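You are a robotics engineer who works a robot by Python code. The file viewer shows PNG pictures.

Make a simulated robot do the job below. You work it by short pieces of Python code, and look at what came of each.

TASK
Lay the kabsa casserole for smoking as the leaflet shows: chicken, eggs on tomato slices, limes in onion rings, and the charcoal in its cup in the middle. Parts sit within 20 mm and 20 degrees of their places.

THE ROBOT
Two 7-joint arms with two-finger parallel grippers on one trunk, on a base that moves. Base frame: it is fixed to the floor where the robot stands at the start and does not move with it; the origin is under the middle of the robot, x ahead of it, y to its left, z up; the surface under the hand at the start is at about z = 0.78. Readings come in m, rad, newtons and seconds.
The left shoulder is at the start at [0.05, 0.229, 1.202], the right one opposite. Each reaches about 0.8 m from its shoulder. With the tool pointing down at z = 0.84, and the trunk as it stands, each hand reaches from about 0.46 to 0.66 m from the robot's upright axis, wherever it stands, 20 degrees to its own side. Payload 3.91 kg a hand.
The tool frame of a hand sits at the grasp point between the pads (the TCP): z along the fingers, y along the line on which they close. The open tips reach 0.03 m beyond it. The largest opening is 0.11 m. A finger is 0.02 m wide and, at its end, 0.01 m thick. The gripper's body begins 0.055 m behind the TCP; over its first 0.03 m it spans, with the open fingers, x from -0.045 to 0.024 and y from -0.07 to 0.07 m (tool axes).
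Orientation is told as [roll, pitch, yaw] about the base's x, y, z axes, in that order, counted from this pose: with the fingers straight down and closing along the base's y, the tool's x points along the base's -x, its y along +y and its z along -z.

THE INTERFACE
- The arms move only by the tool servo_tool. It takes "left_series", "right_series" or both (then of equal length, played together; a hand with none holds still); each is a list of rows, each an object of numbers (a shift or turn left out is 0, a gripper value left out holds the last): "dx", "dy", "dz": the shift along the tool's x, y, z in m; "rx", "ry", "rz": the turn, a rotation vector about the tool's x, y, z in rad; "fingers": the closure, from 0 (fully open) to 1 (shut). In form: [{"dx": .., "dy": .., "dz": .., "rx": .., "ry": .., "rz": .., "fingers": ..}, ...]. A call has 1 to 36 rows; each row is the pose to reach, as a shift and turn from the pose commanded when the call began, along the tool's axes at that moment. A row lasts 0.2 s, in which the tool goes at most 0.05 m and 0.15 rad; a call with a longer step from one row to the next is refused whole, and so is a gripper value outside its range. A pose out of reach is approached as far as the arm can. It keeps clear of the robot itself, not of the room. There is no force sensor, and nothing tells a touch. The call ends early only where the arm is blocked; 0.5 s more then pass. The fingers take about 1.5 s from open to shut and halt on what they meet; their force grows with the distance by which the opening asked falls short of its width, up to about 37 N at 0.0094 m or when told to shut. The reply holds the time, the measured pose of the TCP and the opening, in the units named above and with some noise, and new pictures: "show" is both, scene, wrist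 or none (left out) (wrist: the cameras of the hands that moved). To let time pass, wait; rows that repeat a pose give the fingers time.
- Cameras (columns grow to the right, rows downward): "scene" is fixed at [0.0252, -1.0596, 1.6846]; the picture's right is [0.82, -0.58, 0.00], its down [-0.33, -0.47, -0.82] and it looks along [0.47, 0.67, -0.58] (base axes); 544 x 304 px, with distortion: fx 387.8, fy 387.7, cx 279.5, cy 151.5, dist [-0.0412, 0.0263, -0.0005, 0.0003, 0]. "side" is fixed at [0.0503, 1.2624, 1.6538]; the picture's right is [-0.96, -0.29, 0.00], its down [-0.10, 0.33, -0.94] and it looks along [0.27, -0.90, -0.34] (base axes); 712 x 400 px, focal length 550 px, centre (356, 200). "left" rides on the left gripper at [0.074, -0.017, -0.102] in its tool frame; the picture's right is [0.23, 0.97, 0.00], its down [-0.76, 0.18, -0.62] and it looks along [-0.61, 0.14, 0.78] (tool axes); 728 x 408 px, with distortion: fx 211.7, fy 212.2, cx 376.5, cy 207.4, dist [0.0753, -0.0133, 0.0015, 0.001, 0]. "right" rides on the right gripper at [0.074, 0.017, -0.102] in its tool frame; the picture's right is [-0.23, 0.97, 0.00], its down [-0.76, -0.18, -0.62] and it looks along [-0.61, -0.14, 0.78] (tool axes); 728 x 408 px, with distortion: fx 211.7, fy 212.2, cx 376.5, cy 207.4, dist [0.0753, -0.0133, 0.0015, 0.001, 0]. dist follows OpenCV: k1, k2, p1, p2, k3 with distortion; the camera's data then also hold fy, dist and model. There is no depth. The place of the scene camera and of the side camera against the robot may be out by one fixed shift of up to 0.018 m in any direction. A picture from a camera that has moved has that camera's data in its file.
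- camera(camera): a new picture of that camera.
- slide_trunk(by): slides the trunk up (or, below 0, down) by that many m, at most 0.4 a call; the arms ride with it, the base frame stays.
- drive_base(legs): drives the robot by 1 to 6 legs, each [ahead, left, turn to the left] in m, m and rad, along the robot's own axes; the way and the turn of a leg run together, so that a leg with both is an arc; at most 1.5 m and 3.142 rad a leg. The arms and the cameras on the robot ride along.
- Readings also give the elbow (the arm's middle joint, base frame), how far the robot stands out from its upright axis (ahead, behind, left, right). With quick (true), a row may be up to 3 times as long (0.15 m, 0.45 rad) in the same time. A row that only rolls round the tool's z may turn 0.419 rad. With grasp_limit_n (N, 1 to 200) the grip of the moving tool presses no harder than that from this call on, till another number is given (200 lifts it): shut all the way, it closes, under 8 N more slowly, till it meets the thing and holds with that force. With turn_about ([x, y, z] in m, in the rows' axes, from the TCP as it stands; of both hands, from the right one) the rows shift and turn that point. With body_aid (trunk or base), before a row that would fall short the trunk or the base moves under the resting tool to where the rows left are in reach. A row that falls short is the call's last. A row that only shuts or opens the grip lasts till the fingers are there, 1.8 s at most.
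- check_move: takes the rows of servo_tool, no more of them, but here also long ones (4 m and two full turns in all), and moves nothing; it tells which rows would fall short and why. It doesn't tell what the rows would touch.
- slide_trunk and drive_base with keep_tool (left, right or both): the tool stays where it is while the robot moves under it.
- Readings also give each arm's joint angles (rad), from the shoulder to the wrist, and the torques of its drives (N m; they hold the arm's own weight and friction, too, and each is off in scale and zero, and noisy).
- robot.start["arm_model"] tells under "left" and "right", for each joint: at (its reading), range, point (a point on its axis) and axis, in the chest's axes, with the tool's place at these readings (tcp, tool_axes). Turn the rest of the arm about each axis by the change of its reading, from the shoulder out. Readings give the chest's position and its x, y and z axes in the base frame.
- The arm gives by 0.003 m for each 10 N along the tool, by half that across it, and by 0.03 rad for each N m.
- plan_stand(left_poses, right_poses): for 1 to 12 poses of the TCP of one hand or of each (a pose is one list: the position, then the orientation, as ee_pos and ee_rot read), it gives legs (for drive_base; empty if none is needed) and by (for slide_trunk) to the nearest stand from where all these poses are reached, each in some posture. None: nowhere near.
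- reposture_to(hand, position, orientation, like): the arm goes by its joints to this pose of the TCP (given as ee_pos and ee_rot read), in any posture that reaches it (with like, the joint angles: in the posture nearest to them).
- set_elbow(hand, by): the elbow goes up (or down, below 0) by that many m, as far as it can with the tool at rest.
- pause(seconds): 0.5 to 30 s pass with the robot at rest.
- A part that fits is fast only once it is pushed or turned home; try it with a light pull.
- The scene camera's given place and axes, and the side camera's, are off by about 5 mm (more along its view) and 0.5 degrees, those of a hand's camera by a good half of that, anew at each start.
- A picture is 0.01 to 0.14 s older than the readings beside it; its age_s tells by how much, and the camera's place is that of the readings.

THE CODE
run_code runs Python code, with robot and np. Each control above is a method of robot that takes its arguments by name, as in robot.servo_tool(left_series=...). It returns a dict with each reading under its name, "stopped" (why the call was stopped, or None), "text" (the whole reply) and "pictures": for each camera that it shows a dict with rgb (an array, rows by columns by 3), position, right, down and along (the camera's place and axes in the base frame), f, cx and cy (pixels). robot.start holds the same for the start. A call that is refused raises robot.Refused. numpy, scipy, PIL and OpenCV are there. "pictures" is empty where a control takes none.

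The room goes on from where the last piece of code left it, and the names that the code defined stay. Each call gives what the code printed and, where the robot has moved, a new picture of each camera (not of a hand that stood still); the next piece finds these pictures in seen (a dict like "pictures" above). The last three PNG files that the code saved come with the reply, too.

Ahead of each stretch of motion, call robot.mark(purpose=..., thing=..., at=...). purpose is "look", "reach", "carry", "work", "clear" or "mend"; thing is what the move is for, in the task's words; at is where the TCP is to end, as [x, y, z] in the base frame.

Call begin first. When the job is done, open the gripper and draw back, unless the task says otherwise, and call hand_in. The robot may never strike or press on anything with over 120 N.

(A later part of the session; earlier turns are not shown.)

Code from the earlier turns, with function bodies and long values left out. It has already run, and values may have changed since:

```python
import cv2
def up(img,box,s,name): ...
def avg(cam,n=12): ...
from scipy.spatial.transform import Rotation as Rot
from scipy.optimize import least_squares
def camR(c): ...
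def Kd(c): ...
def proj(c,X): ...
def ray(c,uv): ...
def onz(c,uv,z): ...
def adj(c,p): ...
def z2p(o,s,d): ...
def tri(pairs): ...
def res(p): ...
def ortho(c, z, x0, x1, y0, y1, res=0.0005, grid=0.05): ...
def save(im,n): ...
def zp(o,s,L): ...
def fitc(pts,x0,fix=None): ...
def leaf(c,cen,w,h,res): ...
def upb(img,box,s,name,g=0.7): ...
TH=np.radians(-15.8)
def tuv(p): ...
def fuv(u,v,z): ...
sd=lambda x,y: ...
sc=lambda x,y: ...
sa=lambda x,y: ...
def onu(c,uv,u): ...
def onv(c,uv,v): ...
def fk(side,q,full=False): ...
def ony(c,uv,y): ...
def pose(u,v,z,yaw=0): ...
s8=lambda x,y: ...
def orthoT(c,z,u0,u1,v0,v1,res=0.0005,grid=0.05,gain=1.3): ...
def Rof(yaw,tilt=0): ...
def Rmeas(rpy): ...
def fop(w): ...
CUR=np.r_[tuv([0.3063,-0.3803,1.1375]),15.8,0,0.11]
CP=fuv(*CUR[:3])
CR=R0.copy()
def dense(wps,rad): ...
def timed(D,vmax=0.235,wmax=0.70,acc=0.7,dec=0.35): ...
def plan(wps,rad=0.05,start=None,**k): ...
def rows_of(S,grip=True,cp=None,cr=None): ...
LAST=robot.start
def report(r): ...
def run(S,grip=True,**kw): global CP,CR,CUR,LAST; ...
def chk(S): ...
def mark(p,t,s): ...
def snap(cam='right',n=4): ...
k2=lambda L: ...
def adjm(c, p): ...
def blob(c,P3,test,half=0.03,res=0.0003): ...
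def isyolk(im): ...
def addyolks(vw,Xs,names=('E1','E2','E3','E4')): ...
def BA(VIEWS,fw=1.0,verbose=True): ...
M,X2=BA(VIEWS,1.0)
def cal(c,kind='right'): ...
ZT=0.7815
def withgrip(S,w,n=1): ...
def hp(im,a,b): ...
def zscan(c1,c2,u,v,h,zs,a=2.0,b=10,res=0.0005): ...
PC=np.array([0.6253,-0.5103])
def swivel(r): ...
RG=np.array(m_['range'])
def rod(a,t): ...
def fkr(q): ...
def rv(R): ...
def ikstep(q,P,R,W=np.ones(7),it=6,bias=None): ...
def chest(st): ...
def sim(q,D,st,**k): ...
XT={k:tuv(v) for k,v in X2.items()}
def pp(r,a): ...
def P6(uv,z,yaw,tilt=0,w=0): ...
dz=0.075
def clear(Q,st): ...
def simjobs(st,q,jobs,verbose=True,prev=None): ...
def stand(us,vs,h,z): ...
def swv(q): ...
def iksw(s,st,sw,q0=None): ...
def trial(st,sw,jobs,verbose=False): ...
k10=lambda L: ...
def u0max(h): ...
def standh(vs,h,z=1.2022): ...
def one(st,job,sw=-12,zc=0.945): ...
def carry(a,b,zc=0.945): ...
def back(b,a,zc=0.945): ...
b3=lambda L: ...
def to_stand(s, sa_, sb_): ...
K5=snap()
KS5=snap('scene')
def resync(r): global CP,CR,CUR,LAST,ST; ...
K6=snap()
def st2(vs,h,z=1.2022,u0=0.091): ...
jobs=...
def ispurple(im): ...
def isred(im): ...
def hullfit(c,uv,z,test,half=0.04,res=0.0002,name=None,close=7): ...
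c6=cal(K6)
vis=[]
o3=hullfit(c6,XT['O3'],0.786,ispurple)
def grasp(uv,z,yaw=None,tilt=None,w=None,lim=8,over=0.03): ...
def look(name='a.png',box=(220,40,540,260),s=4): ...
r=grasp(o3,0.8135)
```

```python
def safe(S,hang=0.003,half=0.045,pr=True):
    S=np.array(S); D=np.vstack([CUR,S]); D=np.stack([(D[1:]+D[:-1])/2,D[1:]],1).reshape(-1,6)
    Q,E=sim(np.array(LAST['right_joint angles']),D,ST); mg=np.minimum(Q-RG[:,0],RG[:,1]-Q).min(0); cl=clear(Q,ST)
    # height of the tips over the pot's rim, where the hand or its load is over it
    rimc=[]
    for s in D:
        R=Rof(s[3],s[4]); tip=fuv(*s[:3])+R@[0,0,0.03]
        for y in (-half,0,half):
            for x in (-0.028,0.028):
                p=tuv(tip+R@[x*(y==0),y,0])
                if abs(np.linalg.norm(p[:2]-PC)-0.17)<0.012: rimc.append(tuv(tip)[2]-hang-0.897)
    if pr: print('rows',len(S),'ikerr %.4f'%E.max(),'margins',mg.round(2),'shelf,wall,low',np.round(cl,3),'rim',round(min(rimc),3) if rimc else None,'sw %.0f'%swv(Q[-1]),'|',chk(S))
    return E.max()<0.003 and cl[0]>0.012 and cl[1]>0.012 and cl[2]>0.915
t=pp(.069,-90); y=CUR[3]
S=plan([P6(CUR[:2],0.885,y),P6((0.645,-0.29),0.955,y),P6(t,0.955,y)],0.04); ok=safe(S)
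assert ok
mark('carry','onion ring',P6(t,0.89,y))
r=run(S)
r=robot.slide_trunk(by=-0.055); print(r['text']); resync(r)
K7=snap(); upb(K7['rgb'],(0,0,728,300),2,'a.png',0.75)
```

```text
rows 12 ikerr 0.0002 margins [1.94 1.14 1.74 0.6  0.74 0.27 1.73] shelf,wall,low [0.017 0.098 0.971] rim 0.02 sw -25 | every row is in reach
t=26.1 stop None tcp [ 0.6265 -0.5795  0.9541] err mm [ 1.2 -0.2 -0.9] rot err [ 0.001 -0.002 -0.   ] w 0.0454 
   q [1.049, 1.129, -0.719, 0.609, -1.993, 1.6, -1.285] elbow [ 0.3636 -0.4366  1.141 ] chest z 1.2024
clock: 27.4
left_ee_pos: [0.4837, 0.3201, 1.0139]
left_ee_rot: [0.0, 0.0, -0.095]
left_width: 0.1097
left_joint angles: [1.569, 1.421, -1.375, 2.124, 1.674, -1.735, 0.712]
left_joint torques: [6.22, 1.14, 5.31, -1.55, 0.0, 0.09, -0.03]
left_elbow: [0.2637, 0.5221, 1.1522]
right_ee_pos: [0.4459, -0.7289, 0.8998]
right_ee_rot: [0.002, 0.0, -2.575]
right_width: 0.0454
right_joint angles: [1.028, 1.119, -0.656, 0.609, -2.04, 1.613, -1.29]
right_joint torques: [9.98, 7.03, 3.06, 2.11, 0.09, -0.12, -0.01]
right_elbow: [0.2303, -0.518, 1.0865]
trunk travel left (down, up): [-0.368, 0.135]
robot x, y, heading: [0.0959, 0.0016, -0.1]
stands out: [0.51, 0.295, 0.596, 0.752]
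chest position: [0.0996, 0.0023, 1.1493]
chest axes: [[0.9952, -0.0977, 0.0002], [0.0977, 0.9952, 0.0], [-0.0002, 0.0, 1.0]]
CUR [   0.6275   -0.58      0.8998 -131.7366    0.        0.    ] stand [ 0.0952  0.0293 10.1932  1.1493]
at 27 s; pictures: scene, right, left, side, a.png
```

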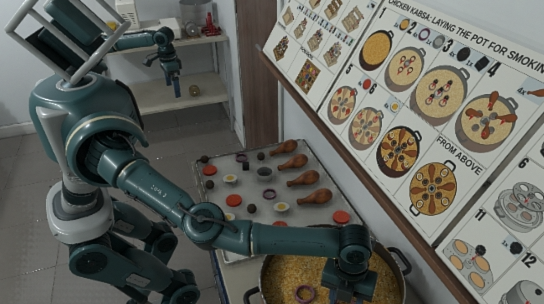

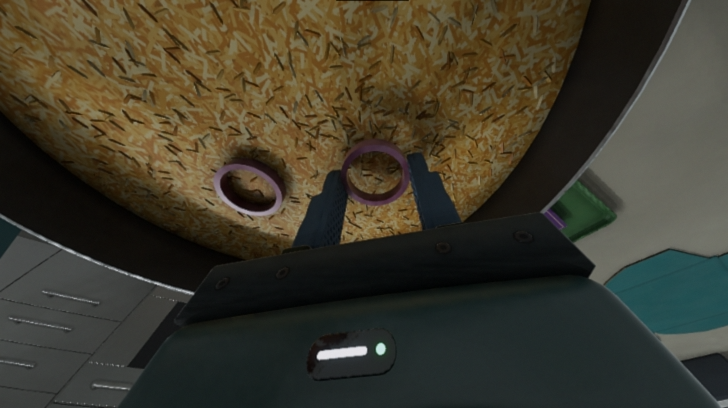

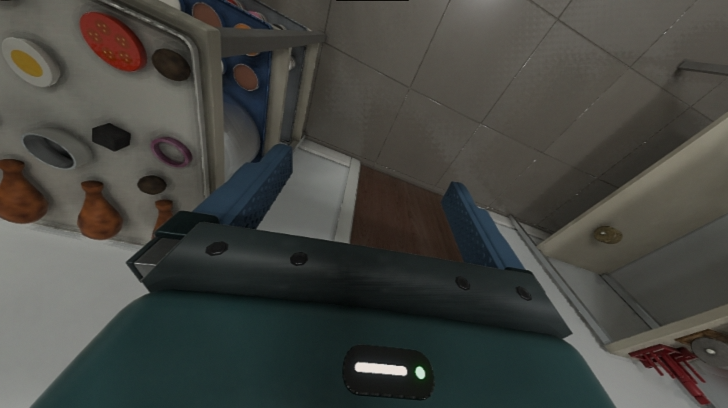

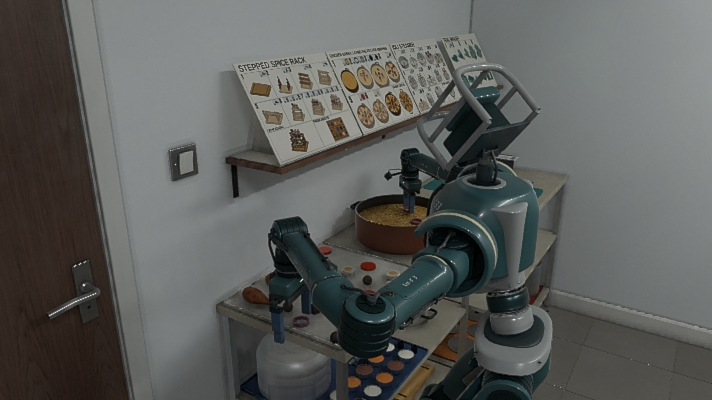

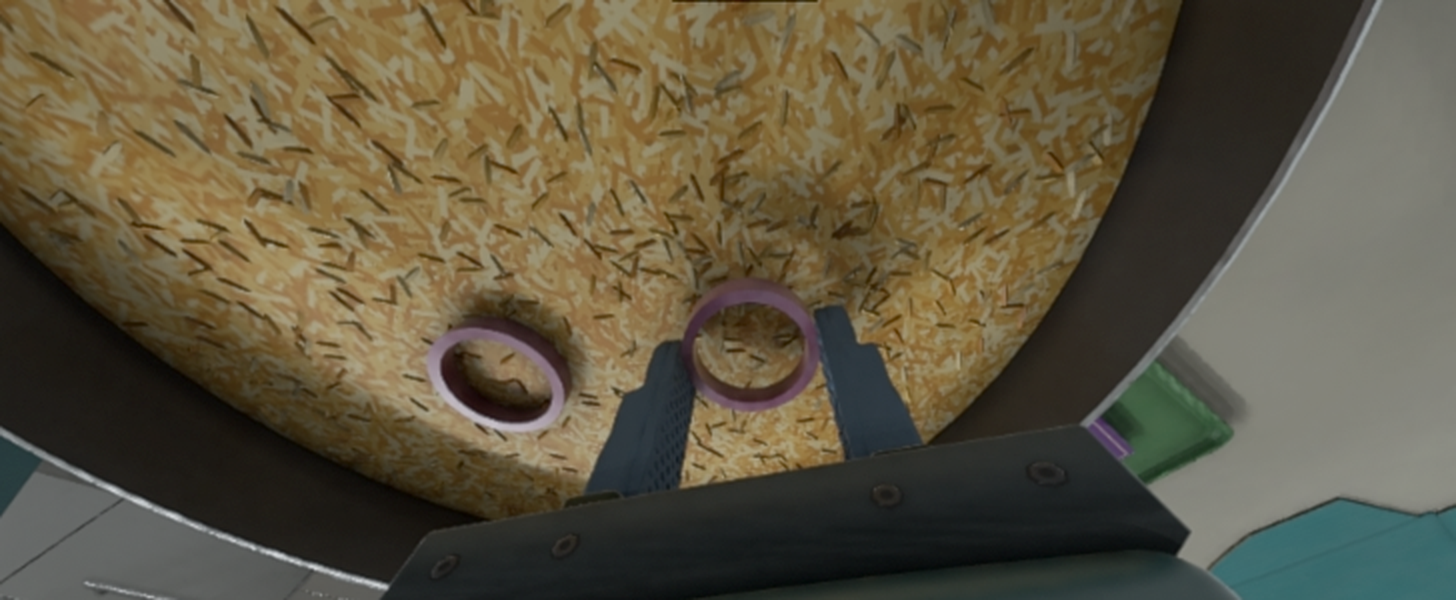

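```python
c7=cal(K7)
def potfit(c,rimpx,z=0.8965,R=0.1705):
    W=tuv(onz(c,rimpx,z))[:,:2]; o=least_squares(lambda p:np.linalg.norm(W-p,axis=1)-R,PC); print('pot',o.x,(o.fun*1000).round(1)); return o.x
potfit(c7,k2([(5,437),(120,490),(250,546),(380,590),(1090,418),(1200,290),(1300,145),(1368,10)]))
potfit(c7,k2([(5,232),(150,347),(300,440),(480,517),(930,438),(1030,332),(1120,180),(1180,10)]),0.8565,0.1668)
hullfit(c7,pp(.069,180),0.861,ispurple,close=15); v=[hullfit.vis]
hullfit(c7,CUR,0.8998-0.8147+0.786,ispurple,close=15); v.append(hullfit.vis); save(np.hstack(v),'a.png')
```

```text
pot [ 0.6207 -0.514 ] [ 1.6 -2.  -0.9  2.3 -1.3 -0.8  1.1  1.5]
pot [ 0.6256 -0.5112] [ 2.1 -0.9 -1.7  1.5  0.  -0.2  0.4  0.3]
  fit [ 0.5566 -0.5109] axes mm [41.7 46. ] ang -17.2
  fit [ 0.6256 -0.5819] axes mm [48.3 49. ] ang 11.1
at 27 s; pictures: a.png
```

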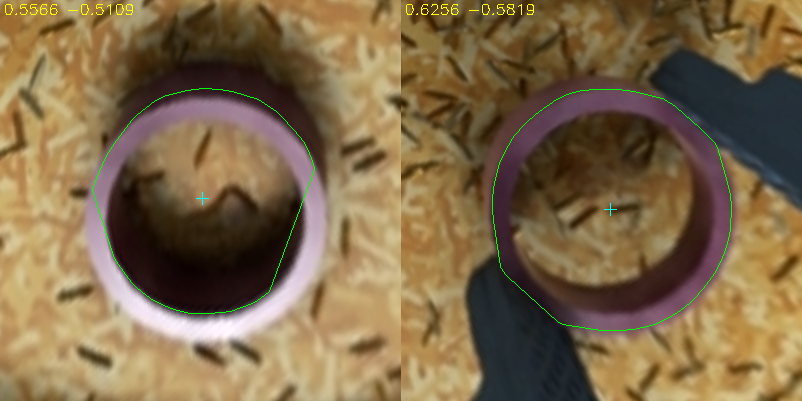

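```python
PC=np.array([0.625,-0.511]); DZ=0.075
def T6(uv,ztip,yaw,tilt=0,w=0,reach=0.03):  # pose from the place of the fingertips' middle
    p=tuv(fuv(uv[0],uv[1],ztip)-Rof(yaw,tilt)@[0,0,reach]); return np.r_[p,yaw,tilt,w]
def setdown(g,over=0.01):
    h=g.copy(); h[2]=min(g[2]+over,CUR[2]-0.002)
    return run(plan([h,g],0.006,dec=0.15))
def letgo(thing,w):
    e=CUR.copy(); e[5]=w; mark('clear',thing,e); return run([e])
def goto(a,thing,zc=0.945,rad=0.05,do=True,umin=0.55):
    b=CUR.copy(); a=np.array(a,float)
    t=np.linspace(0,1,200)[:,None]; L=b[:2]+(a[:2]-b[:2])*t; d=np.linalg.norm(L-PC,axis=1); f=min(t[np.argmax(d>0.17+0.075),0] if (d>0.245).any() else 0.95,0.95)
    w1=b.copy(); w1[2]=zc
    w2=b+(a-b)*f; w2[2]=zc; w2[5]=a[5]
    if f<0.85: w2[0]=max(w2[0],umin)
    w3=a.copy(); w3[2]=min(a[2]+0.03,zc)
    S=plan([w1,w2,w3,a],[0.035,rad,0.03]); ok=safe(S,0.0,a[5]/2+0.015)
    if do:
        assert ok; mark('reach',thing,a); run(S)
    return S
setdown(P6((0.6258,-0.5795),0.8900,CUR[3])); letgo('onion ring',0.06)
KP=snap()
goto(T6(XT['O2'],ZT+0.045,-180,10,0.062),'onion ring')
K8=snap(); o2=hullfit(cal(K8),XT['O2'],0.786,ispurple,name='a.png',close=11); upb(KP['rgb'],(200,60,540,260),3,'b.png')
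```

```text
t=28.0 stop None tcp [ 0.6255 -0.5782  0.8893] err mm [-0.3  1.3 -0.7] rot err [-0.002 -0.001  0.002] w 0.0454 
   q [0.998, 1.119, -0.653, 0.613, -2.025, 1.59, -1.288] elbow [ 0.3628 -0.4357  1.0836] chest z 1.1493
t=28.6 stop None tcp [ 0.626  -0.581   0.8904] err mm [ 0.2 -1.5  0.4] rot err [-0.002 -0.001  0.002] w 0.0595 
   q [1.0, 1.119, -0.653, 0.607, -2.026, 1.59, -1.292] elbow [ 0.3628 -0.4357  1.0836] chest z 1.1493
rows 15 ikerr 0.0001 margins [1.89 0.97 1.7  0.58 0.53 0.19 1.71] shelf,wall,low [0.034 0.152 0.896] rim 0.017 sw -35 | every row is in reach
Traceback (most recent call last):
  File "code34", line 23, in <module>
    goto(T6(XT['O2'],ZT+0.045,-180,10,0.062),'onion ring')
    ~~~~^^^^^^^^^^^^^^^^^^^^^^^^^^^^^^^^^^^^^^^^^^^^^^^^^^
  File "code34", line 19, in goto
    assert ok; mark('reach',thing,a); run(S)
           ^^
AssertionError
at 29 s; pictures: scene, right, side
```

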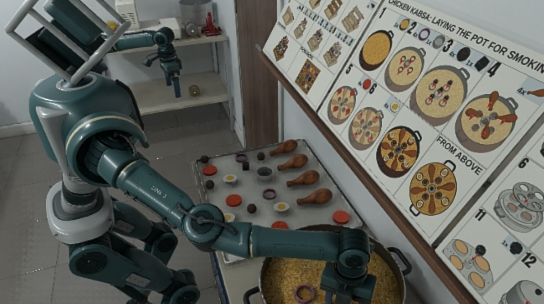

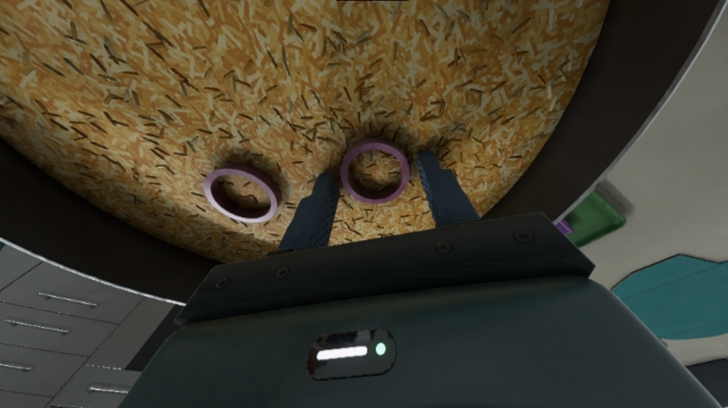

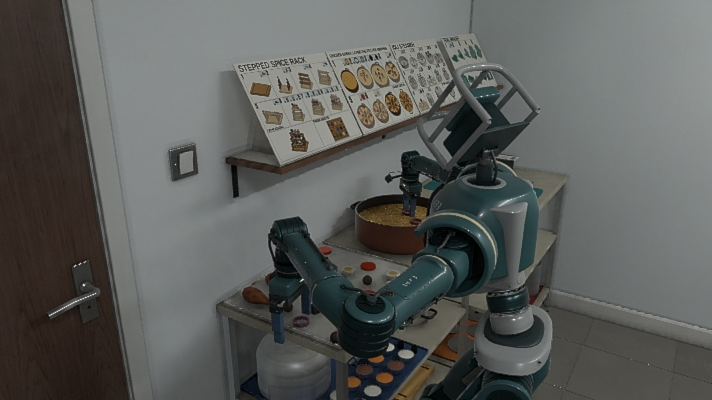

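```python
def clear(Q,st):
    c,Rc=chest(st); sh=[];wl=[];el=[]
    for q in Q:
        p,r,pts,ax=fkr(q); W=tuv(c+pts@Rc.T); e,w=W[3],W[5]; cam=tuv(c+Rc@(p+r@[0.074,0.017,-0.102]))
        t=np.linspace(0,1,10)[:,None]; F=e+(w-e)*t; rad=np.interp(t[:,0],[0,.2,.4,1],[.08,.06,.05,.04])
        d=np.hypot(np.maximum(0.656-F[:,0],0),np.maximum(1.2-F[:,2],0))-rad
        F=np.vstack([F,cam]); rad=np.r_[rad,0.025]
        dr=np.minimum(np.linalg.norm(F[:,:2]-PC,axis=1)-0.172,np.linalg.norm(F[:,:2]-(PC-[0.17,0]),axis=1)-0.055)
        dp=np.hypot(np.maximum(dr,0),np.maximum(F[:,2]-0.903,0))-rad
        dt=np.hypot(np.maximum(0.389-F[:,0],0),np.maximum(F[:,2]-0.83,0))-rad
        sh.append(d.min()); wl.append(0.865-max(cam[0]+.025,w[0]+.05)); el.append(min(dp.min(),dt.min()))
    return min(sh),min(wl),min(el)
import inspect
def safe(S,hang=0.003,half=0.045,pr=True):
    S=np.array(S); D=np.vstack([CUR,S]); D=np.stack([(D[1:]+D[:-1])/2,D[1:]],1).reshape(-1,6)
    Q,E=sim(np.array(LAST['right_joint angles']),D,ST); mg=np.minimum(Q-RG[:,0],RG[:,1]-Q).min(0); cl=clear(Q,ST); rimc=[]
    for s in D:
        R=Rof(s[3],s[4]); tip=fuv(*s[:3])+R@[0,0,0.03]
        for x,y in ((0,-half),(0,half),(-.028,0),(.028,0),(0,0)):
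            p=tuv(tip+Rof(s[3],0)@[x,y,0])
            if abs(np.linalg.norm(p[:2]-PC)-0.17)<0.008: rimc.append(tuv(tip)[2]-hang-0.897)
    txt=chk(S); rc=min(rimc) if rimc else 1
    if pr: print('rows',len(S),'ikerr %.4f'%E.max(),'margins',mg.round(2),'shelf,wall,low',np.round(cl,3),'rim %.3f'%rc,'sw %.0f'%swv(Q[-1]),'|',txt)
    return E.max()<0.003 and cl[0]>0.012 and cl[1]>0.012 and cl[2]>0.02 and txt.startswith('every row')
def trial2(q,st,jobs,prev):
    for nm,pu,z,y,t,pl,y2 in jobs:
        a=T6(pu,z-.03,y,t); b=T6(pl,z-.03+dz,y2,t)
        D=np.vstack([plan(back(prev,a),0.05,start=prev),plan(carry(a,b),0.05,start=a)]); D=np.vstack([D[:1],np.stack([(D[1:]+D[:-1])/2,D[1:]],1).reshape(-1,6)])
        Q,E=sim(q,D,st,it=4); q=Q[-1]; prev=b
        mg=np.minimum(Q-RG[:,0],RG[:,1]-Q).min(0); print('%-4s err %.3f'%(nm,E.max()),'margin',mg.round(2),np.round(clear(Q,st),3),'sw %.0f'%swv(q))
    return q,prev
jobs=[('O2',XT['O2'],.815,-180,10,pp(.069,0),-200),('O4',XT['O4'],.8135,-100,0,pp(.069,90),-100),('CUP',XT['CUP'],.823,-135,0,PC,-135),
('L1',XT['L1'],.822,-180,10,pp(.069,-90),-210),('L3',XT['L3'],.822,-150,10,pp(.069,0),-200),('L4',XT['L4'],.822,-90,0,pp(.069,180),-120),('L2',XT['L2'],.822,-180,0,pp(.069,90),-180),('CH',XT['CH'],.825,-140,0,PC,-180),
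('C2',(.785,-.045),.82,-180,25,pp(.125,-45),-225),('C3',(.785,.055),.82,-180,25,pp(.125,45),-135)]
qn=np.array(LAST['right_joint angles']); print(swv(qn))
trial2(qn,ST,jobs,CUR); q2,_=iksw(CUR,ST,-5,qn); print(q2); trial2(q2,ST,jobs,CUR)
```

```text
-25.337453568724122
O2   err 0.000 margin [1.89 0.96 1.67 0.6  0.48 0.18 1.72] [0.029 0.105 0.048] sw -29
O4   err 0.000 margin [1.85 0.32 1.36 0.75 0.64 0.12 1.72] [0.028 0.105 0.061] sw -10
CUP  err 0.000 margin [1.91 0.67 1.51 0.85 0.65 0.12 1.73] [0.032 0.15  0.07 ] sw -15
L1   err 0.000 margin [1.74 1.04 1.63 0.36 0.57 0.26 1.85] [0.038 0.151 0.052] sw -12
L3   err 0.000 margin [1.84 0.43 1.43 0.73 0.55 0.22 2.24] [0.028 0.105 0.07 ] sw -24
L4   err 0.000 margin [1.86 0.33 1.18 0.4  0.69 0.09 1.94] [0.03  0.105 0.066] sw 8
L2   err 0.000 margin [1.88 0.79 1.32 0.31 0.63 0.04 1.38] [0.04  0.141 0.04 ] sw -11
CH   err 0.000 margin [1.87 0.55 1.37 0.73 0.7  0.12 2.39] [0.034 0.141 0.072] sw -14
C2   err 0.000 margin [1.89 0.75 1.55 0.69 0.38 0.32 2.16] [0.028 0.044 0.079] sw -23
C3   err 0.000 margin [1.81 0.46 1.49 0.69 0.33 0.44 2.06] [0.043 0.044 0.079] sw -19
[ 1.2025  1.1802 -1.1778  0.6042 -1.6903  1.4861 -1.2626]
O2   err 0.000 margin [1.69 1.09 1.22 0.6  0.73 0.41 1.75] [0.029 0.105 0.073] sw -6
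O4   err 0.000 margin [1.66 0.36 1.08 0.75 0.93 0.35 1.74] [0.028 0.105 0.061] sw 2
CUP  err 0.000 margin [1.67 0.75 1.16 0.85 0.94 0.35 1.74] [0.032 0.15  0.07 ] sw -0
L1   err 0.000 margin [1.72 1.02 1.15 0.36 0.71 0.43 1.71] [0.038 0.151 0.08 ] sw 3
L3   err 0.000 margin [1.65 0.47 1.12 0.73 0.83 0.46 2.12] [0.028 0.105 0.08 ] sw -5
L4   err 0.000 margin [1.67 0.35 0.97 0.4  0.91 0.34 1.94] [0.03  0.105 0.069] sw 9
L2   err 0.000 margin [1.69 0.85 1.01 0.31 0.83 0.32 1.25] [0.04  0.141 0.069] sw 1
CH   err 0.000 margin [1.65 0.6  1.08 0.73 0.95 0.36 2.31] [0.034 0.141 0.072] sw 0
C2   err 0.000 margin [1.65 0.81 1.16 0.69 0.65 0.45 2.03] [0.028 0.044 0.086] sw -2
C3   err 0.000 margin [1.64 0.5  1.14 0.69 0.64 0.62 1.91] [0.043 0.044 0.086] sw -2
at 29 s; pictures: none, as the robot has not moved
```

```python
goto(T6(XT['O2'],ZT+0.045,-180,10,0.062),'onion ring')
K8=snap(); o2=hullfit(cal(K8),XT['O2'],0.786,ispurple,name='a.png',close=11); print(XT['O2'])
```

```text
rows 15 ikerr 0.0001 margins [1.89 0.97 1.7  0.58 0.53 0.19 1.71] shelf,wall,low [0.034 0.152 0.059] rim 0.017 sw -35 | every row is in reach
t=32.0 stop None tcp [ 0.6062 -0.061   0.8554] err mm [-1.5  0.7 -0.6] rot err [ 0.003 -0.003  0.001] w 0.0615 
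   q [0.843, 0.595, -0.927, 1.747, -2.285, 1.726, 1.031] elbow [ 0.4172 -0.3101  0.9826] chest z 1.1481
  fit [ 0.6117 -0.0631] axes mm [48.  49.4] ang -12.3
[ 0.613  -0.0617  0.7857]
at 32 s; pictures: scene, right, side, a.png
```

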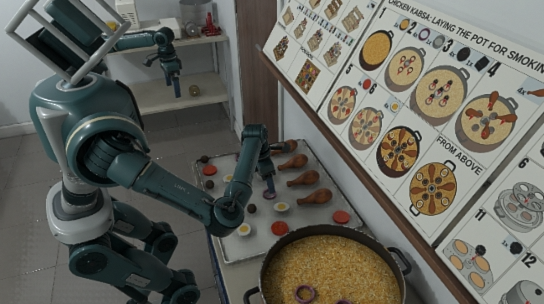

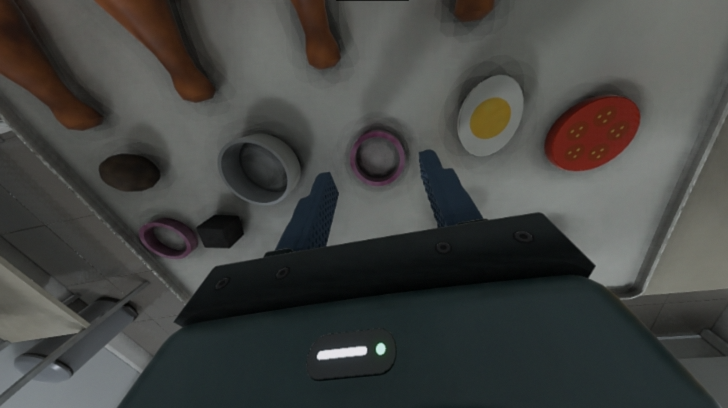

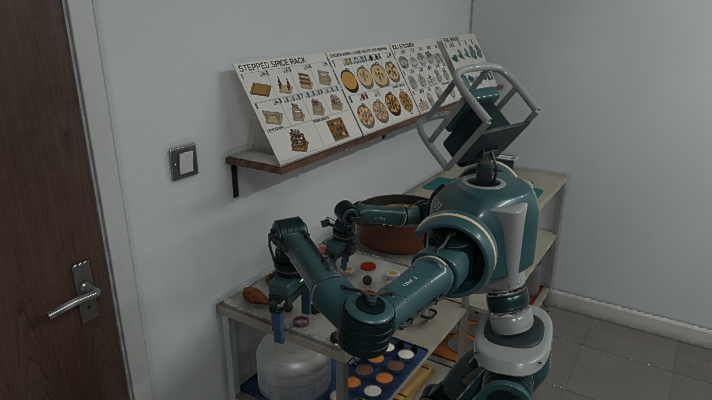

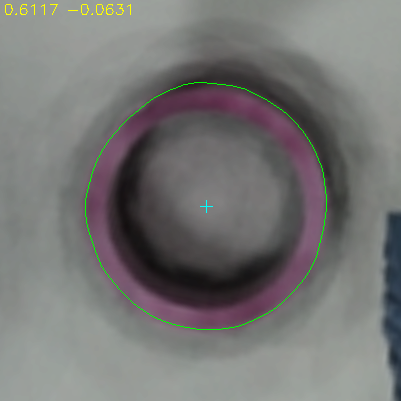

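```python
def pick(g,lim=8,over=0.025):
    g=np.array(g,float); h=g.copy(); h[2]=min(g[2]+over,CUR[2]-0.004)
    return run(withgrip(plan([h,g],0.012,dec=0.2),0),grasp_limit_n=lim)
def bring(b,thing,zc=0.945,hang=0.004,do=True,umin=0.55,lift=0.07,at=None,**k):
    a=CUR.copy(); b=np.array(b,float); b[5]=a[5]
    w1=a.copy(); w1[2]=max(a[2]+lift,0.885)
    t=np.linspace(0,1,200)[:,None]; L=a[:2]+(b[:2]-a[:2])*t; f=max(t[np.argmax(np.linalg.norm(L-PC,axis=1)<0.17+0.085),0],0.05)
    w2=a+(b-a)*f; w2[2]=zc
    if f>0.15: w2[0]=max(w2[0],umin)
    w3=b.copy(); w3[2]=zc
    S=plan([w1,w2,w3,b],[0.045,0.05,0.03],**k); ok=safe(S,hang)
    if do:
        assert ok; mark('carry',thing,b if at is None else at); run(S)
    return S
r=pick(T6(o2,ZT+0.004,-180,10,0.062)); zg=r['right_ee_pos'][2]; assert 0.04<r['right_width']<0.05
KG=snap()
bring(T6(pp(.069,0),ZT+0.004+DZ+0.012,-200,10),'onion ring')
K9=look(); hullfit(cal(K9),pp(.069,0),LAST['right_ee_pos'][2]-zg+0.786,ispurple,name='b.png',close=15); print(pp(.069,0))
```

```text
t=34.6 stop None tcp [ 0.6052 -0.0633  0.8147] err mm [-1.3 -0.2 -0.3] rot err [ 0.003 -0.003  0.001] w 0.0463 
   q [0.784, 0.595, -0.962, 1.702, -2.337, 1.632, 1.018] elbow [ 0.4033 -0.3096  0.9705] chest z 1.148
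rows 15 ikerr 0.0001 margins [1.94 1.   1.61 0.71 0.53 0.22 1.97] shelf,wall,low [0.028 0.105 0.061] rim 0.014 sw -26 | every row is in reach
t=38.0 stop None tcp [ 0.6888 -0.5087  0.902 ] err mm [-0.3  0.6 -0. ] rot err [-0. -0.  0.] w 0.0462 
   q [0.956, 1.087, -0.66, 0.887, -2.035, 1.487, 0.18] elbow [ 0.3652 -0.4278  1.0724] chest z 1.1481
  fit [ 0.695  -0.5112] axes mm [47.  47.6] ang 67.0
[ 0.694 -0.511]
at 38 s; pictures: scene, right, side, a.png, b.png
```

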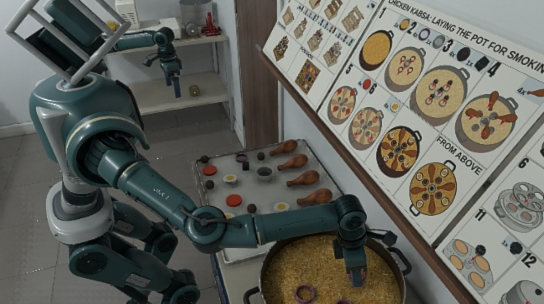

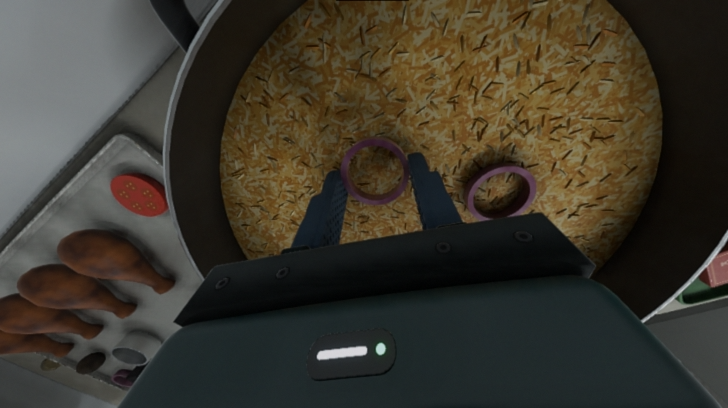

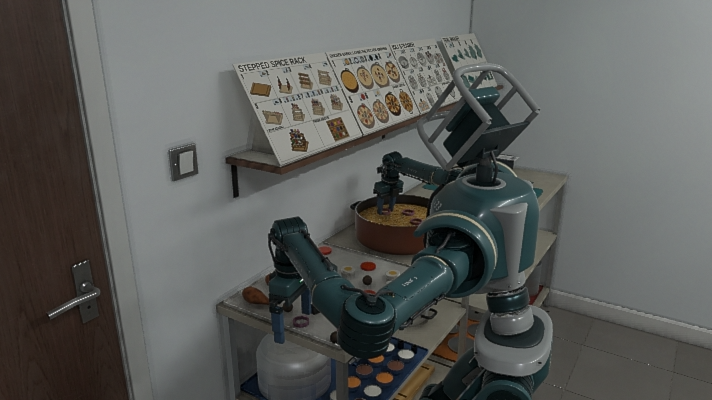

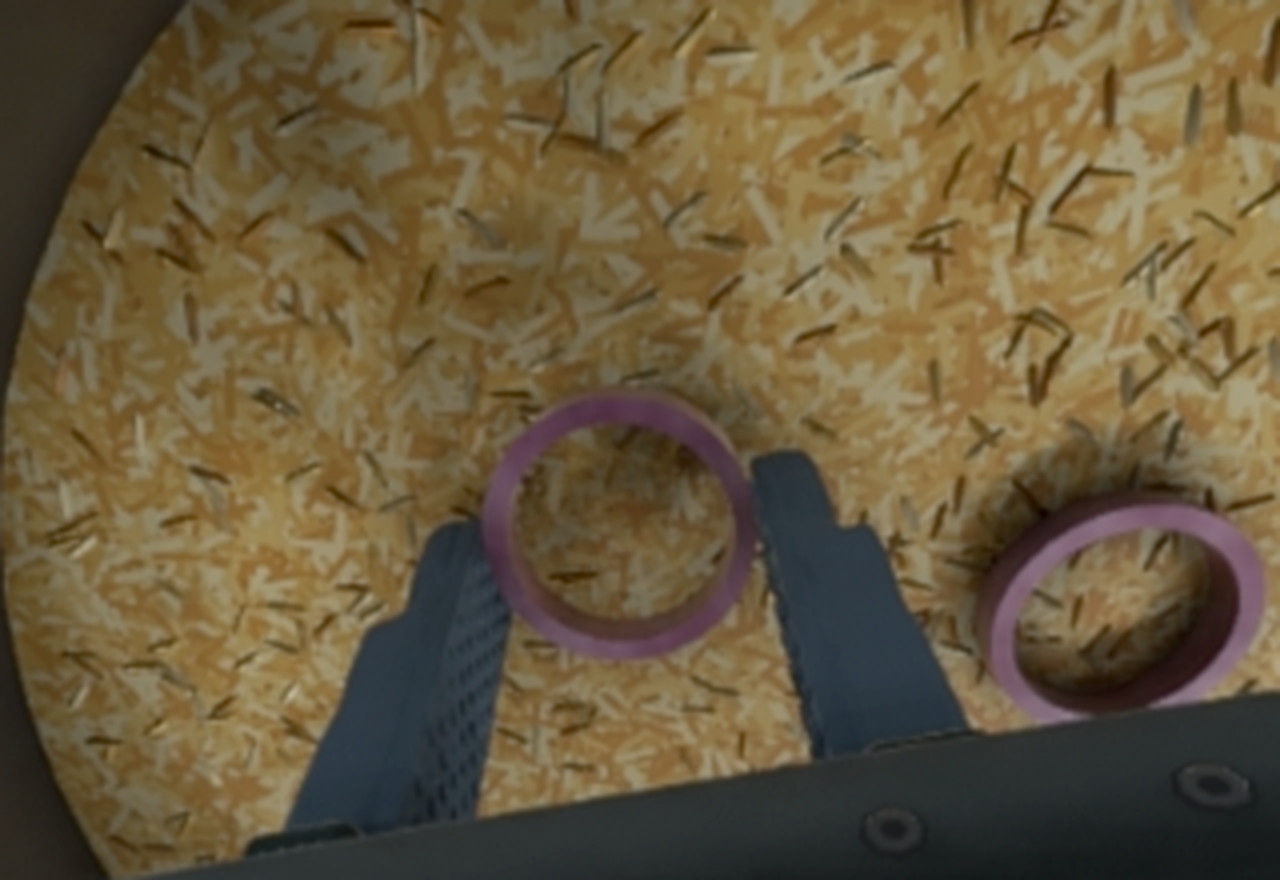

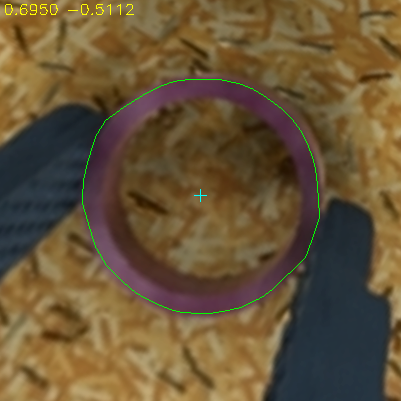

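```python
setdown(T6(pp(.069,0)-[0.0005,0],ZT+0.004+DZ+0.0003,-200,10)); letgo('onion ring',0.06)
OFF=np.array([-0.001,-0.0013,0]); XT={k:v+OFF for k,v in XT.items()}
goto(T6(XT['O4'],ZT+0.045,-125,0,0.062),'onion ring')
K10=snap(); o4=hullfit(cal(K10),XT['O4'],0.786,ispurple,name='a.png',close=11); print(XT['O4'])
```

```text
t=38.9 stop None tcp [ 0.6881 -0.5089  0.8906] err mm [-0.5  0.3  0.3] rot err [-0. -0.  0.] w 0.0462 
   q [0.937, 1.079, -0.663, 0.873, -2.032, 1.461, 0.176] elbow [ 0.3656 -0.4283  1.0693] chest z 1.148
t=39.5 stop None tcp [ 0.688  -0.5089  0.8905] err mm [-0.6  0.3  0.2] rot err [-0. -0.  0.] w 0.06 
   q [0.937, 1.079, -0.663, 0.873, -2.032, 1.461, 0.176] elbow [ 0.3656 -0.4283  1.0693] chest z 1.148
rows 19 ikerr 0.0001 margins [1.83 0.35 1.38 0.8  0.7  0.16 2.48] shelf,wall,low [0.028 0.105 0.072] rim 0.018 sw -33 | every row is in reach
t=43.7 stop None tcp [0.5711 0.174  0.8575] err mm [-2.6  1.5  1. ] rot err [ 0.004 -0.002  0.003] w 0.0611 
   q [1.173, -0.038, -1.281, 1.121, -2.061, 1.649, 0.295] elbow [ 0.4612 -0.1063  1.0302] chest z 1.1471
  fit [0.5736 0.1737] axes mm [47.6 49.7] ang 37.9
[0.5737 0.1725 0.7855]
at 44 s; pictures: scene, right, side, a.png
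```

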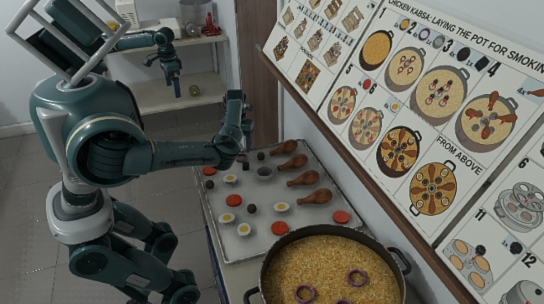

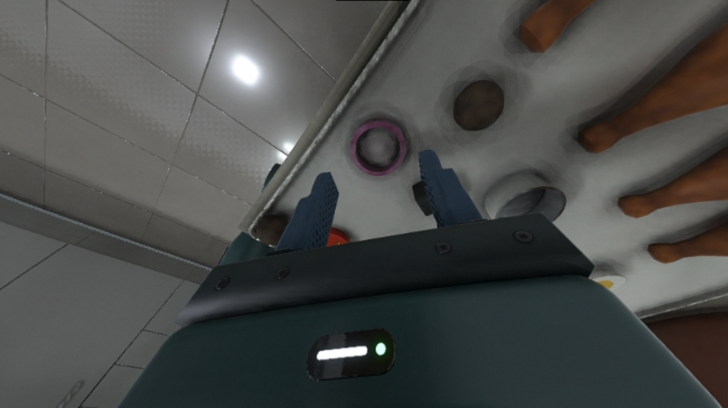

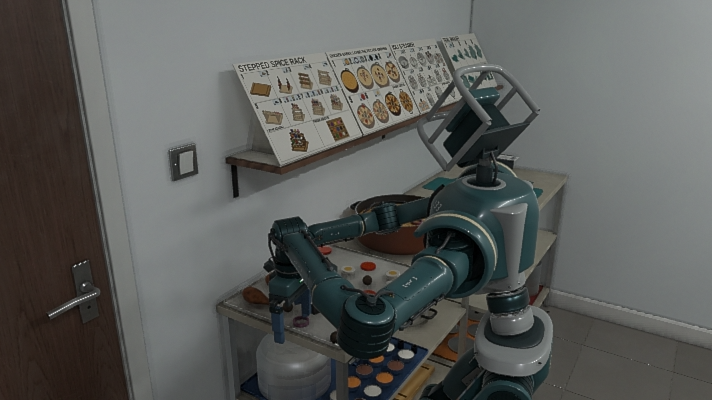

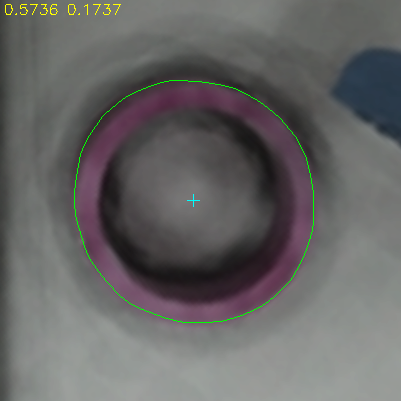

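```python
def sync(dyaw=0,k=0.8):
    global CUR,CP,CR
    p=tuv(LAST['right_ee_pos']); CUR=CUR.copy(); CUR[:3]+=k*(p-CUR[:3]); CUR[3]+=dyaw; CP=fuv(*CUR[:3]); CR=Rof(CUR[3],CUR[4])
sync(0.15)
r=pick(T6(o4,ZT+0.0025,-125,0,0.062)); zg=r['right_ee_pos'][2]; assert 0.04<r['right_width']<0.05
KG=snap()
bring(T6(pp(.069,90),zg-0.03+DZ+0.012,-125,0),'onion ring')
K11=look(); hullfit(cal(K11),pp(.069,90),LAST['right_ee_pos'][2]-zg+0.786,ispurple,name='b.png',close=15); print(pp(.069,90))
```

```text
t=46.7 stop None tcp [0.5728 0.1717 0.8147] err mm [-0.8 -2.   0.7] rot err [ 0.003 -0.004 -0.004] w 0.0463 
   q [1.121, -0.051, -1.321, 1.044, -2.091, 1.559, 0.26] elbow [ 0.4567 -0.1052  1.0182] chest z 1.1471
rows 18 ikerr 0.0002 margins [1.77 0.35 1.25 0.75 0.77 0.22 2.17] shelf,wall,low [0.033 0.159 0.069] rim 0.014 sw -5 | every row is in reach
t=50.7 stop None tcp [ 0.623  -0.4444  0.8999] err mm [-2.  -2.4 -1.8] rot err [ 0.005 -0.003 -0.004] w 0.0463 
   q [1.011, 1.3, -1.026, 1.281, -1.703, 1.531, -0.836] elbow [ 0.325  -0.4625  1.1042] chest z 1.1484
  fit [ 0.6251 -0.4465] axes mm [48.1 48.7] ang 37.6
[ 0.625 -0.442]
at 51 s; pictures: scene, right, side, a.png, b.png
```

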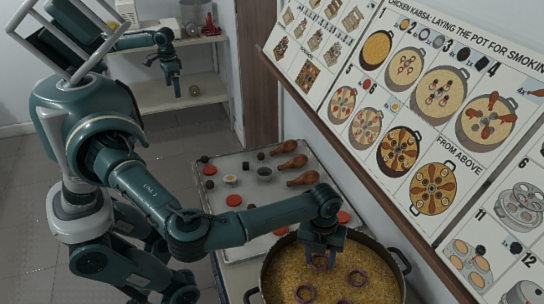

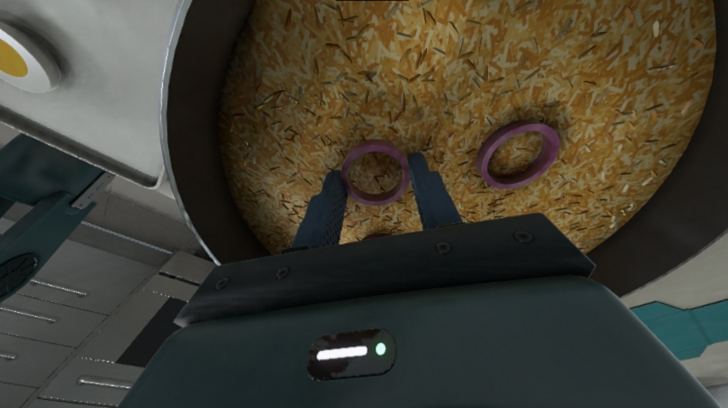

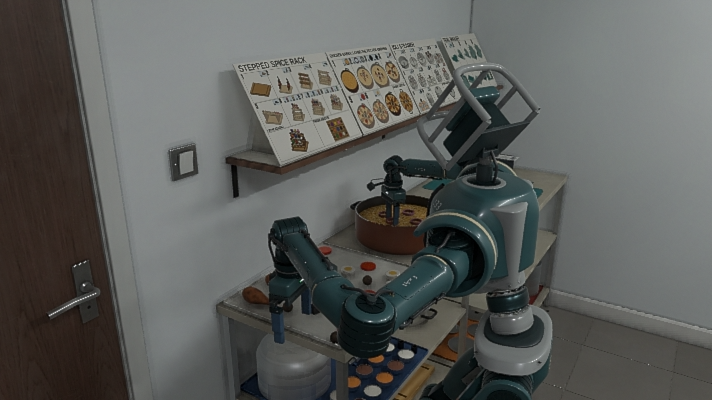

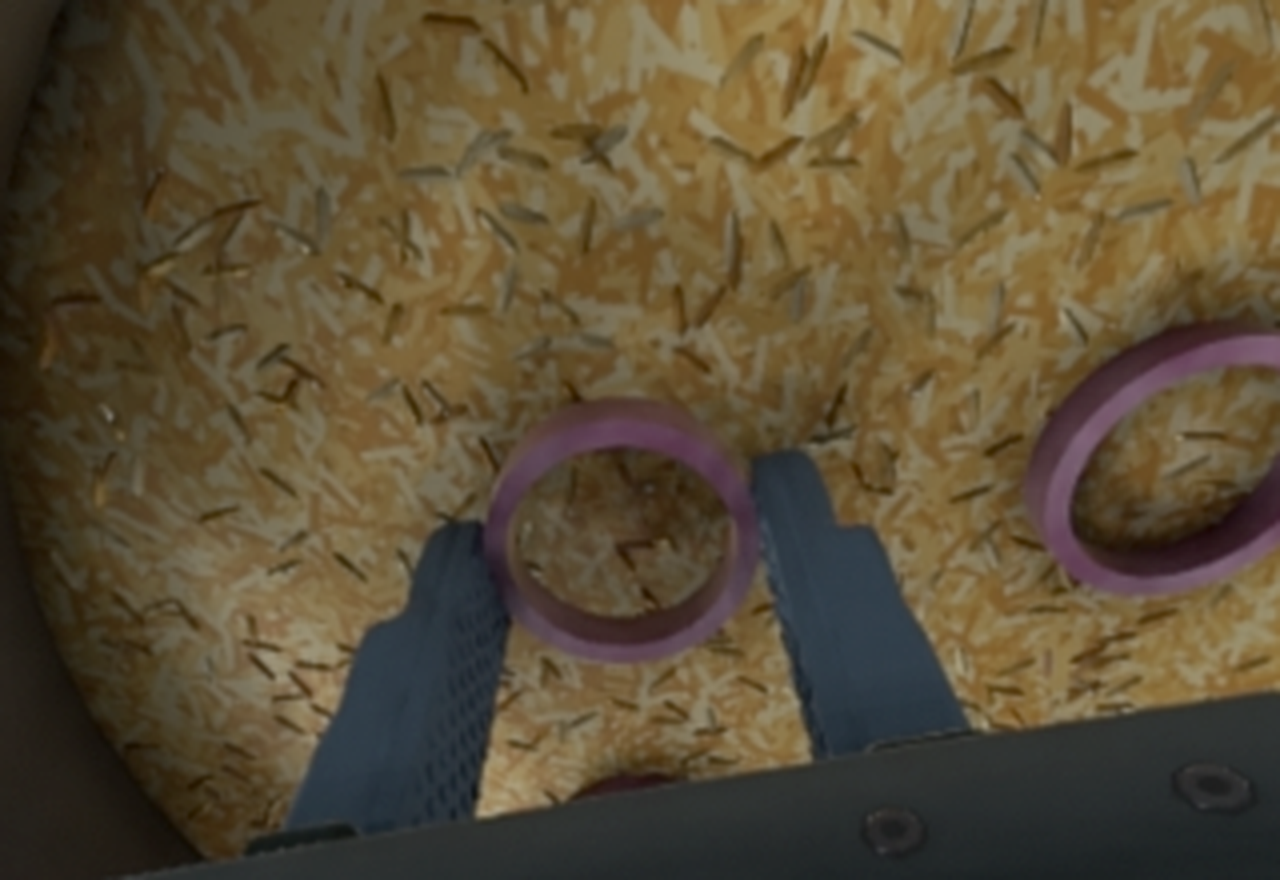

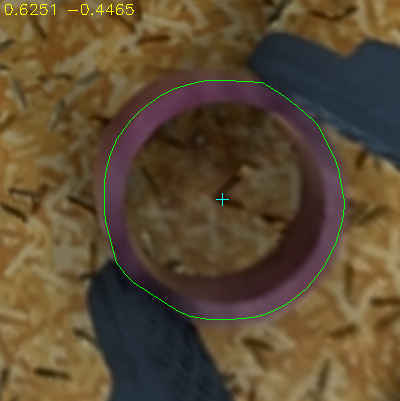

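```python
def sync(k=0.9,kr=0.6):
    global CUR,CP,CR
    p=tuv(LAST['right_ee_pos']); CUR=CUR.copy(); CUR[:3]+=k*(p-CUR[:3]); CP=fuv(*CUR[:3])
    Rn=Rof(CUR[3],CUR[4]); e=Rot.from_matrix(Rmeas(LAST['right_ee_rot'])@Rn.T).as_rotvec(); CR=Rot.from_rotvec(kr*e).as_matrix()@Rn
sync()
g=CUR.copy(); g[:2]+=pp(.069,90)-np.array([0.6254,-0.4458]); g[2]=zg+DZ+0.0003
setdown(g); letgo('onion ring',0.06)
goto(T6(XT['CUP'],ZT+0.055,-135,0,0.07),'cup')
K12=snap(); c=cal(K12); u,v=XT['CUP'][:2]
save(np.hstack([orthoT(c,z,u-.045,u+.045,v-.045,v+.045,0.00013,0.01) for z in (0.806,0.784)]),'a.png'); print(XT['CUP'])
```

```text
t=51.6 stop None tcp [ 0.625  -0.4391  0.89  ] err mm [2.2 1.2 0. ] rot err [ 0.003 -0.004 -0.004] w 0.0463 
   q [0.993, 1.293, -1.031, 1.288, -1.705, 1.508, -0.824] elbow [ 0.3244 -0.4587  1.1034] chest z 1.1484
t=52.2 stop None tcp [ 0.625  -0.4389  0.8897] err mm [ 2.2  1.4 -0.3] rot err [-0.005  0.004 -0.003] w 0.0604 
   q [0.995, 1.292, -1.033, 1.29, -1.714, 1.513, -0.817] elbow [ 0.3261 -0.461   1.1036] chest z 1.1484
rows 14 ikerr 0.0002 margins [1.79 0.74 1.36 0.85 0.86 0.25 2.18] shelf,wall,low [0.033 0.151 0.072] rim 0.018 sw -23 | every row is in reach
t=55.4 stop None tcp [0.6269 0.0348 0.867 ] err mm [2.1 0.4 0.5] rot err [0.001 0.003 0.003] w 0.0703 
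   q [1.148, 0.33, -1.203, 1.328, -2.011, 1.677, 0.288] elbow [ 0.471  -0.2231  1.0326] chest z 1.1484
[0.6248 0.0344 0.8059]
at 55 s; pictures: scene, right, side, a.png
```

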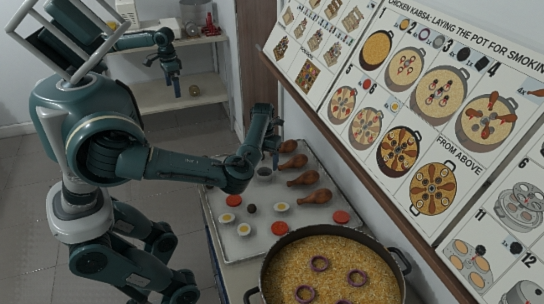

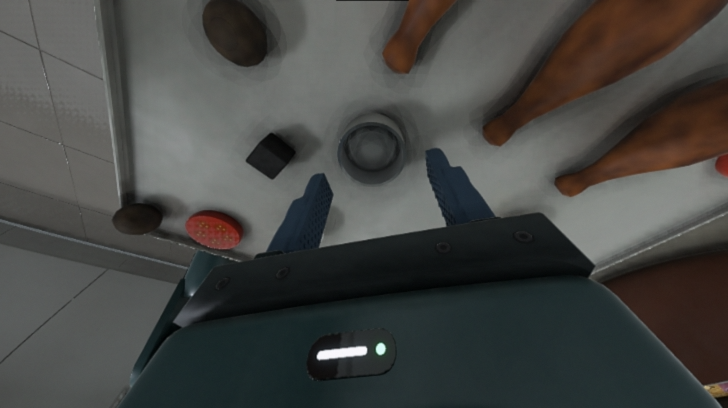

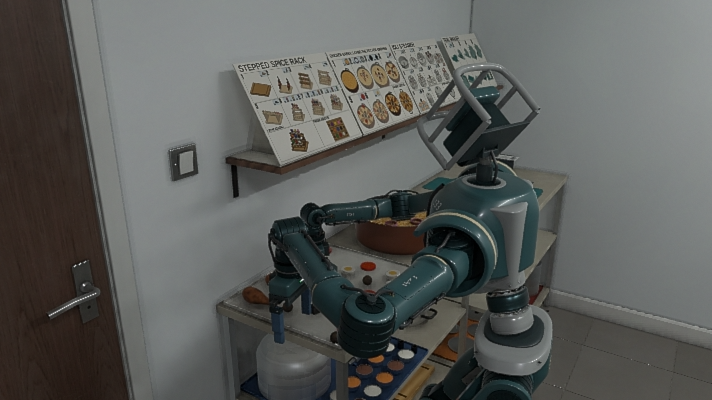

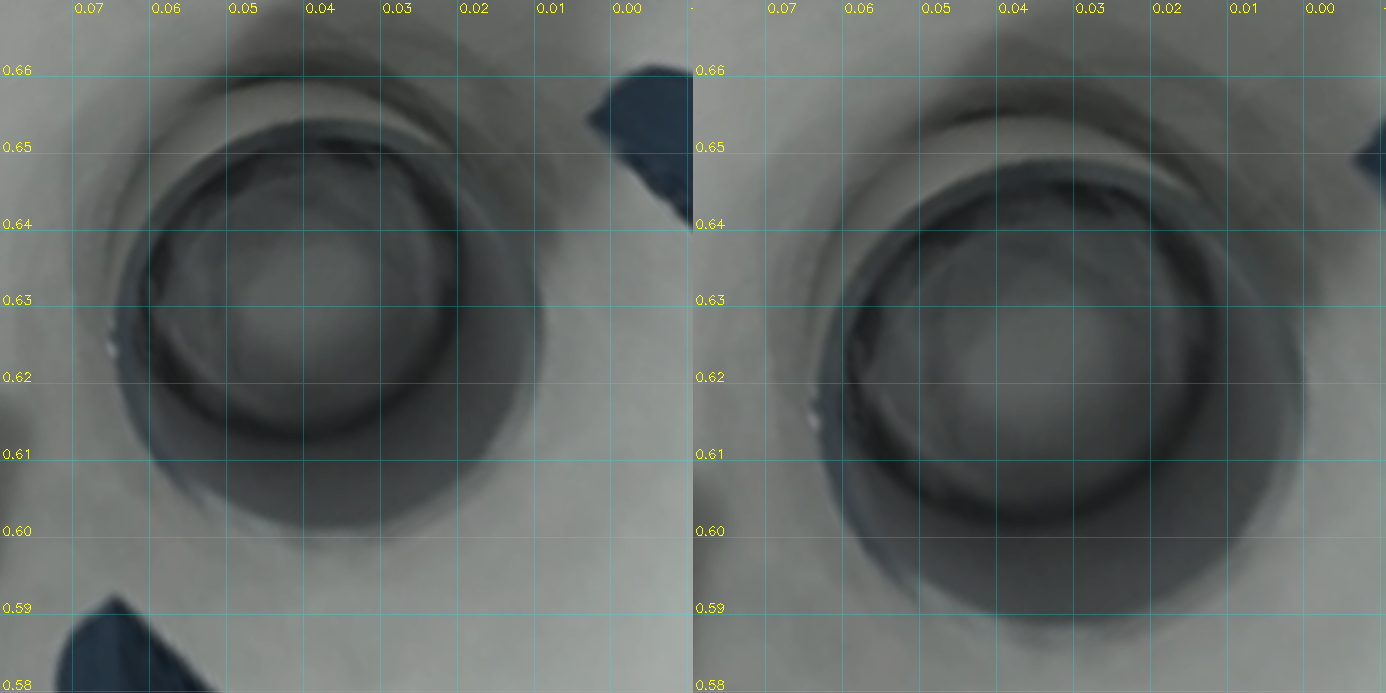

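```python
def sync(k=0.6):
    global CUR,CP,CR
    p=tuv(LAST['right_ee_pos']); CUR=CUR.copy(); CUR[:3]+=k*(p-CUR[:3]); CP=fuv(*CUR[:3]); CR=Rof(CUR[3],CUR[4])
KSC=snap('scene'); sync()
r=pick(T6((0.6262,0.0364),ZT+0.010,-135,0,0.07)); zg=r['right_ee_pos'][2]; assert 0.05<r['right_width']<0.06
KG=snap()
bring(T6(PC,zg-0.03+DZ+0.016,-135,0),'cup',zc=0.955,hang=0.01)
K13=look(); c=cal(K13); save(orthoT(c,LAST['right_ee_pos'][2]-zg+0.806,PC[0]-.05,PC[0]+.05,PC[1]-.05,PC[1]+.05,0.00015,0.01),'b.png')
save(orthoT(cal(KSC,'scene'),0.861,PC[0]-.12,PC[0]+.12,PC[1]-.12,PC[1]+.12,0.0003,0.01),'c.png')
```

```text
t=57.8 stop None tcp [0.6269 0.0362 0.8219] err mm [ 0.7 -0.2  0.4] rot err [0.003 0.004 0.001] w 0.0551 
   q [1.093, 0.309, -1.241, 1.262, -2.053, 1.587, 0.265] elbow [ 0.4623 -0.2136  1.0157] chest z 1.1484
rows 16 ikerr 0.0001 margins [1.79 0.72 1.33 0.85 0.82 0.24 2.11] shelf,wall,low [0.023 0.149 0.077] rim 0.018 sw -8 | every row is in reach
t=61.4 stop None tcp [ 0.6271 -0.5109  0.9133] err mm [2.1 0.1 0.4] rot err [0.003 0.004 0.001] w 0.0549 
   q [1.049, 1.283, -0.983, 1.042, -1.735, 1.574, -0.894] elbow [ 0.3285 -0.4595  1.1066] chest z 1.1484
at 61 s; pictures: scene, right, side, a.png, b.png, c.png
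```

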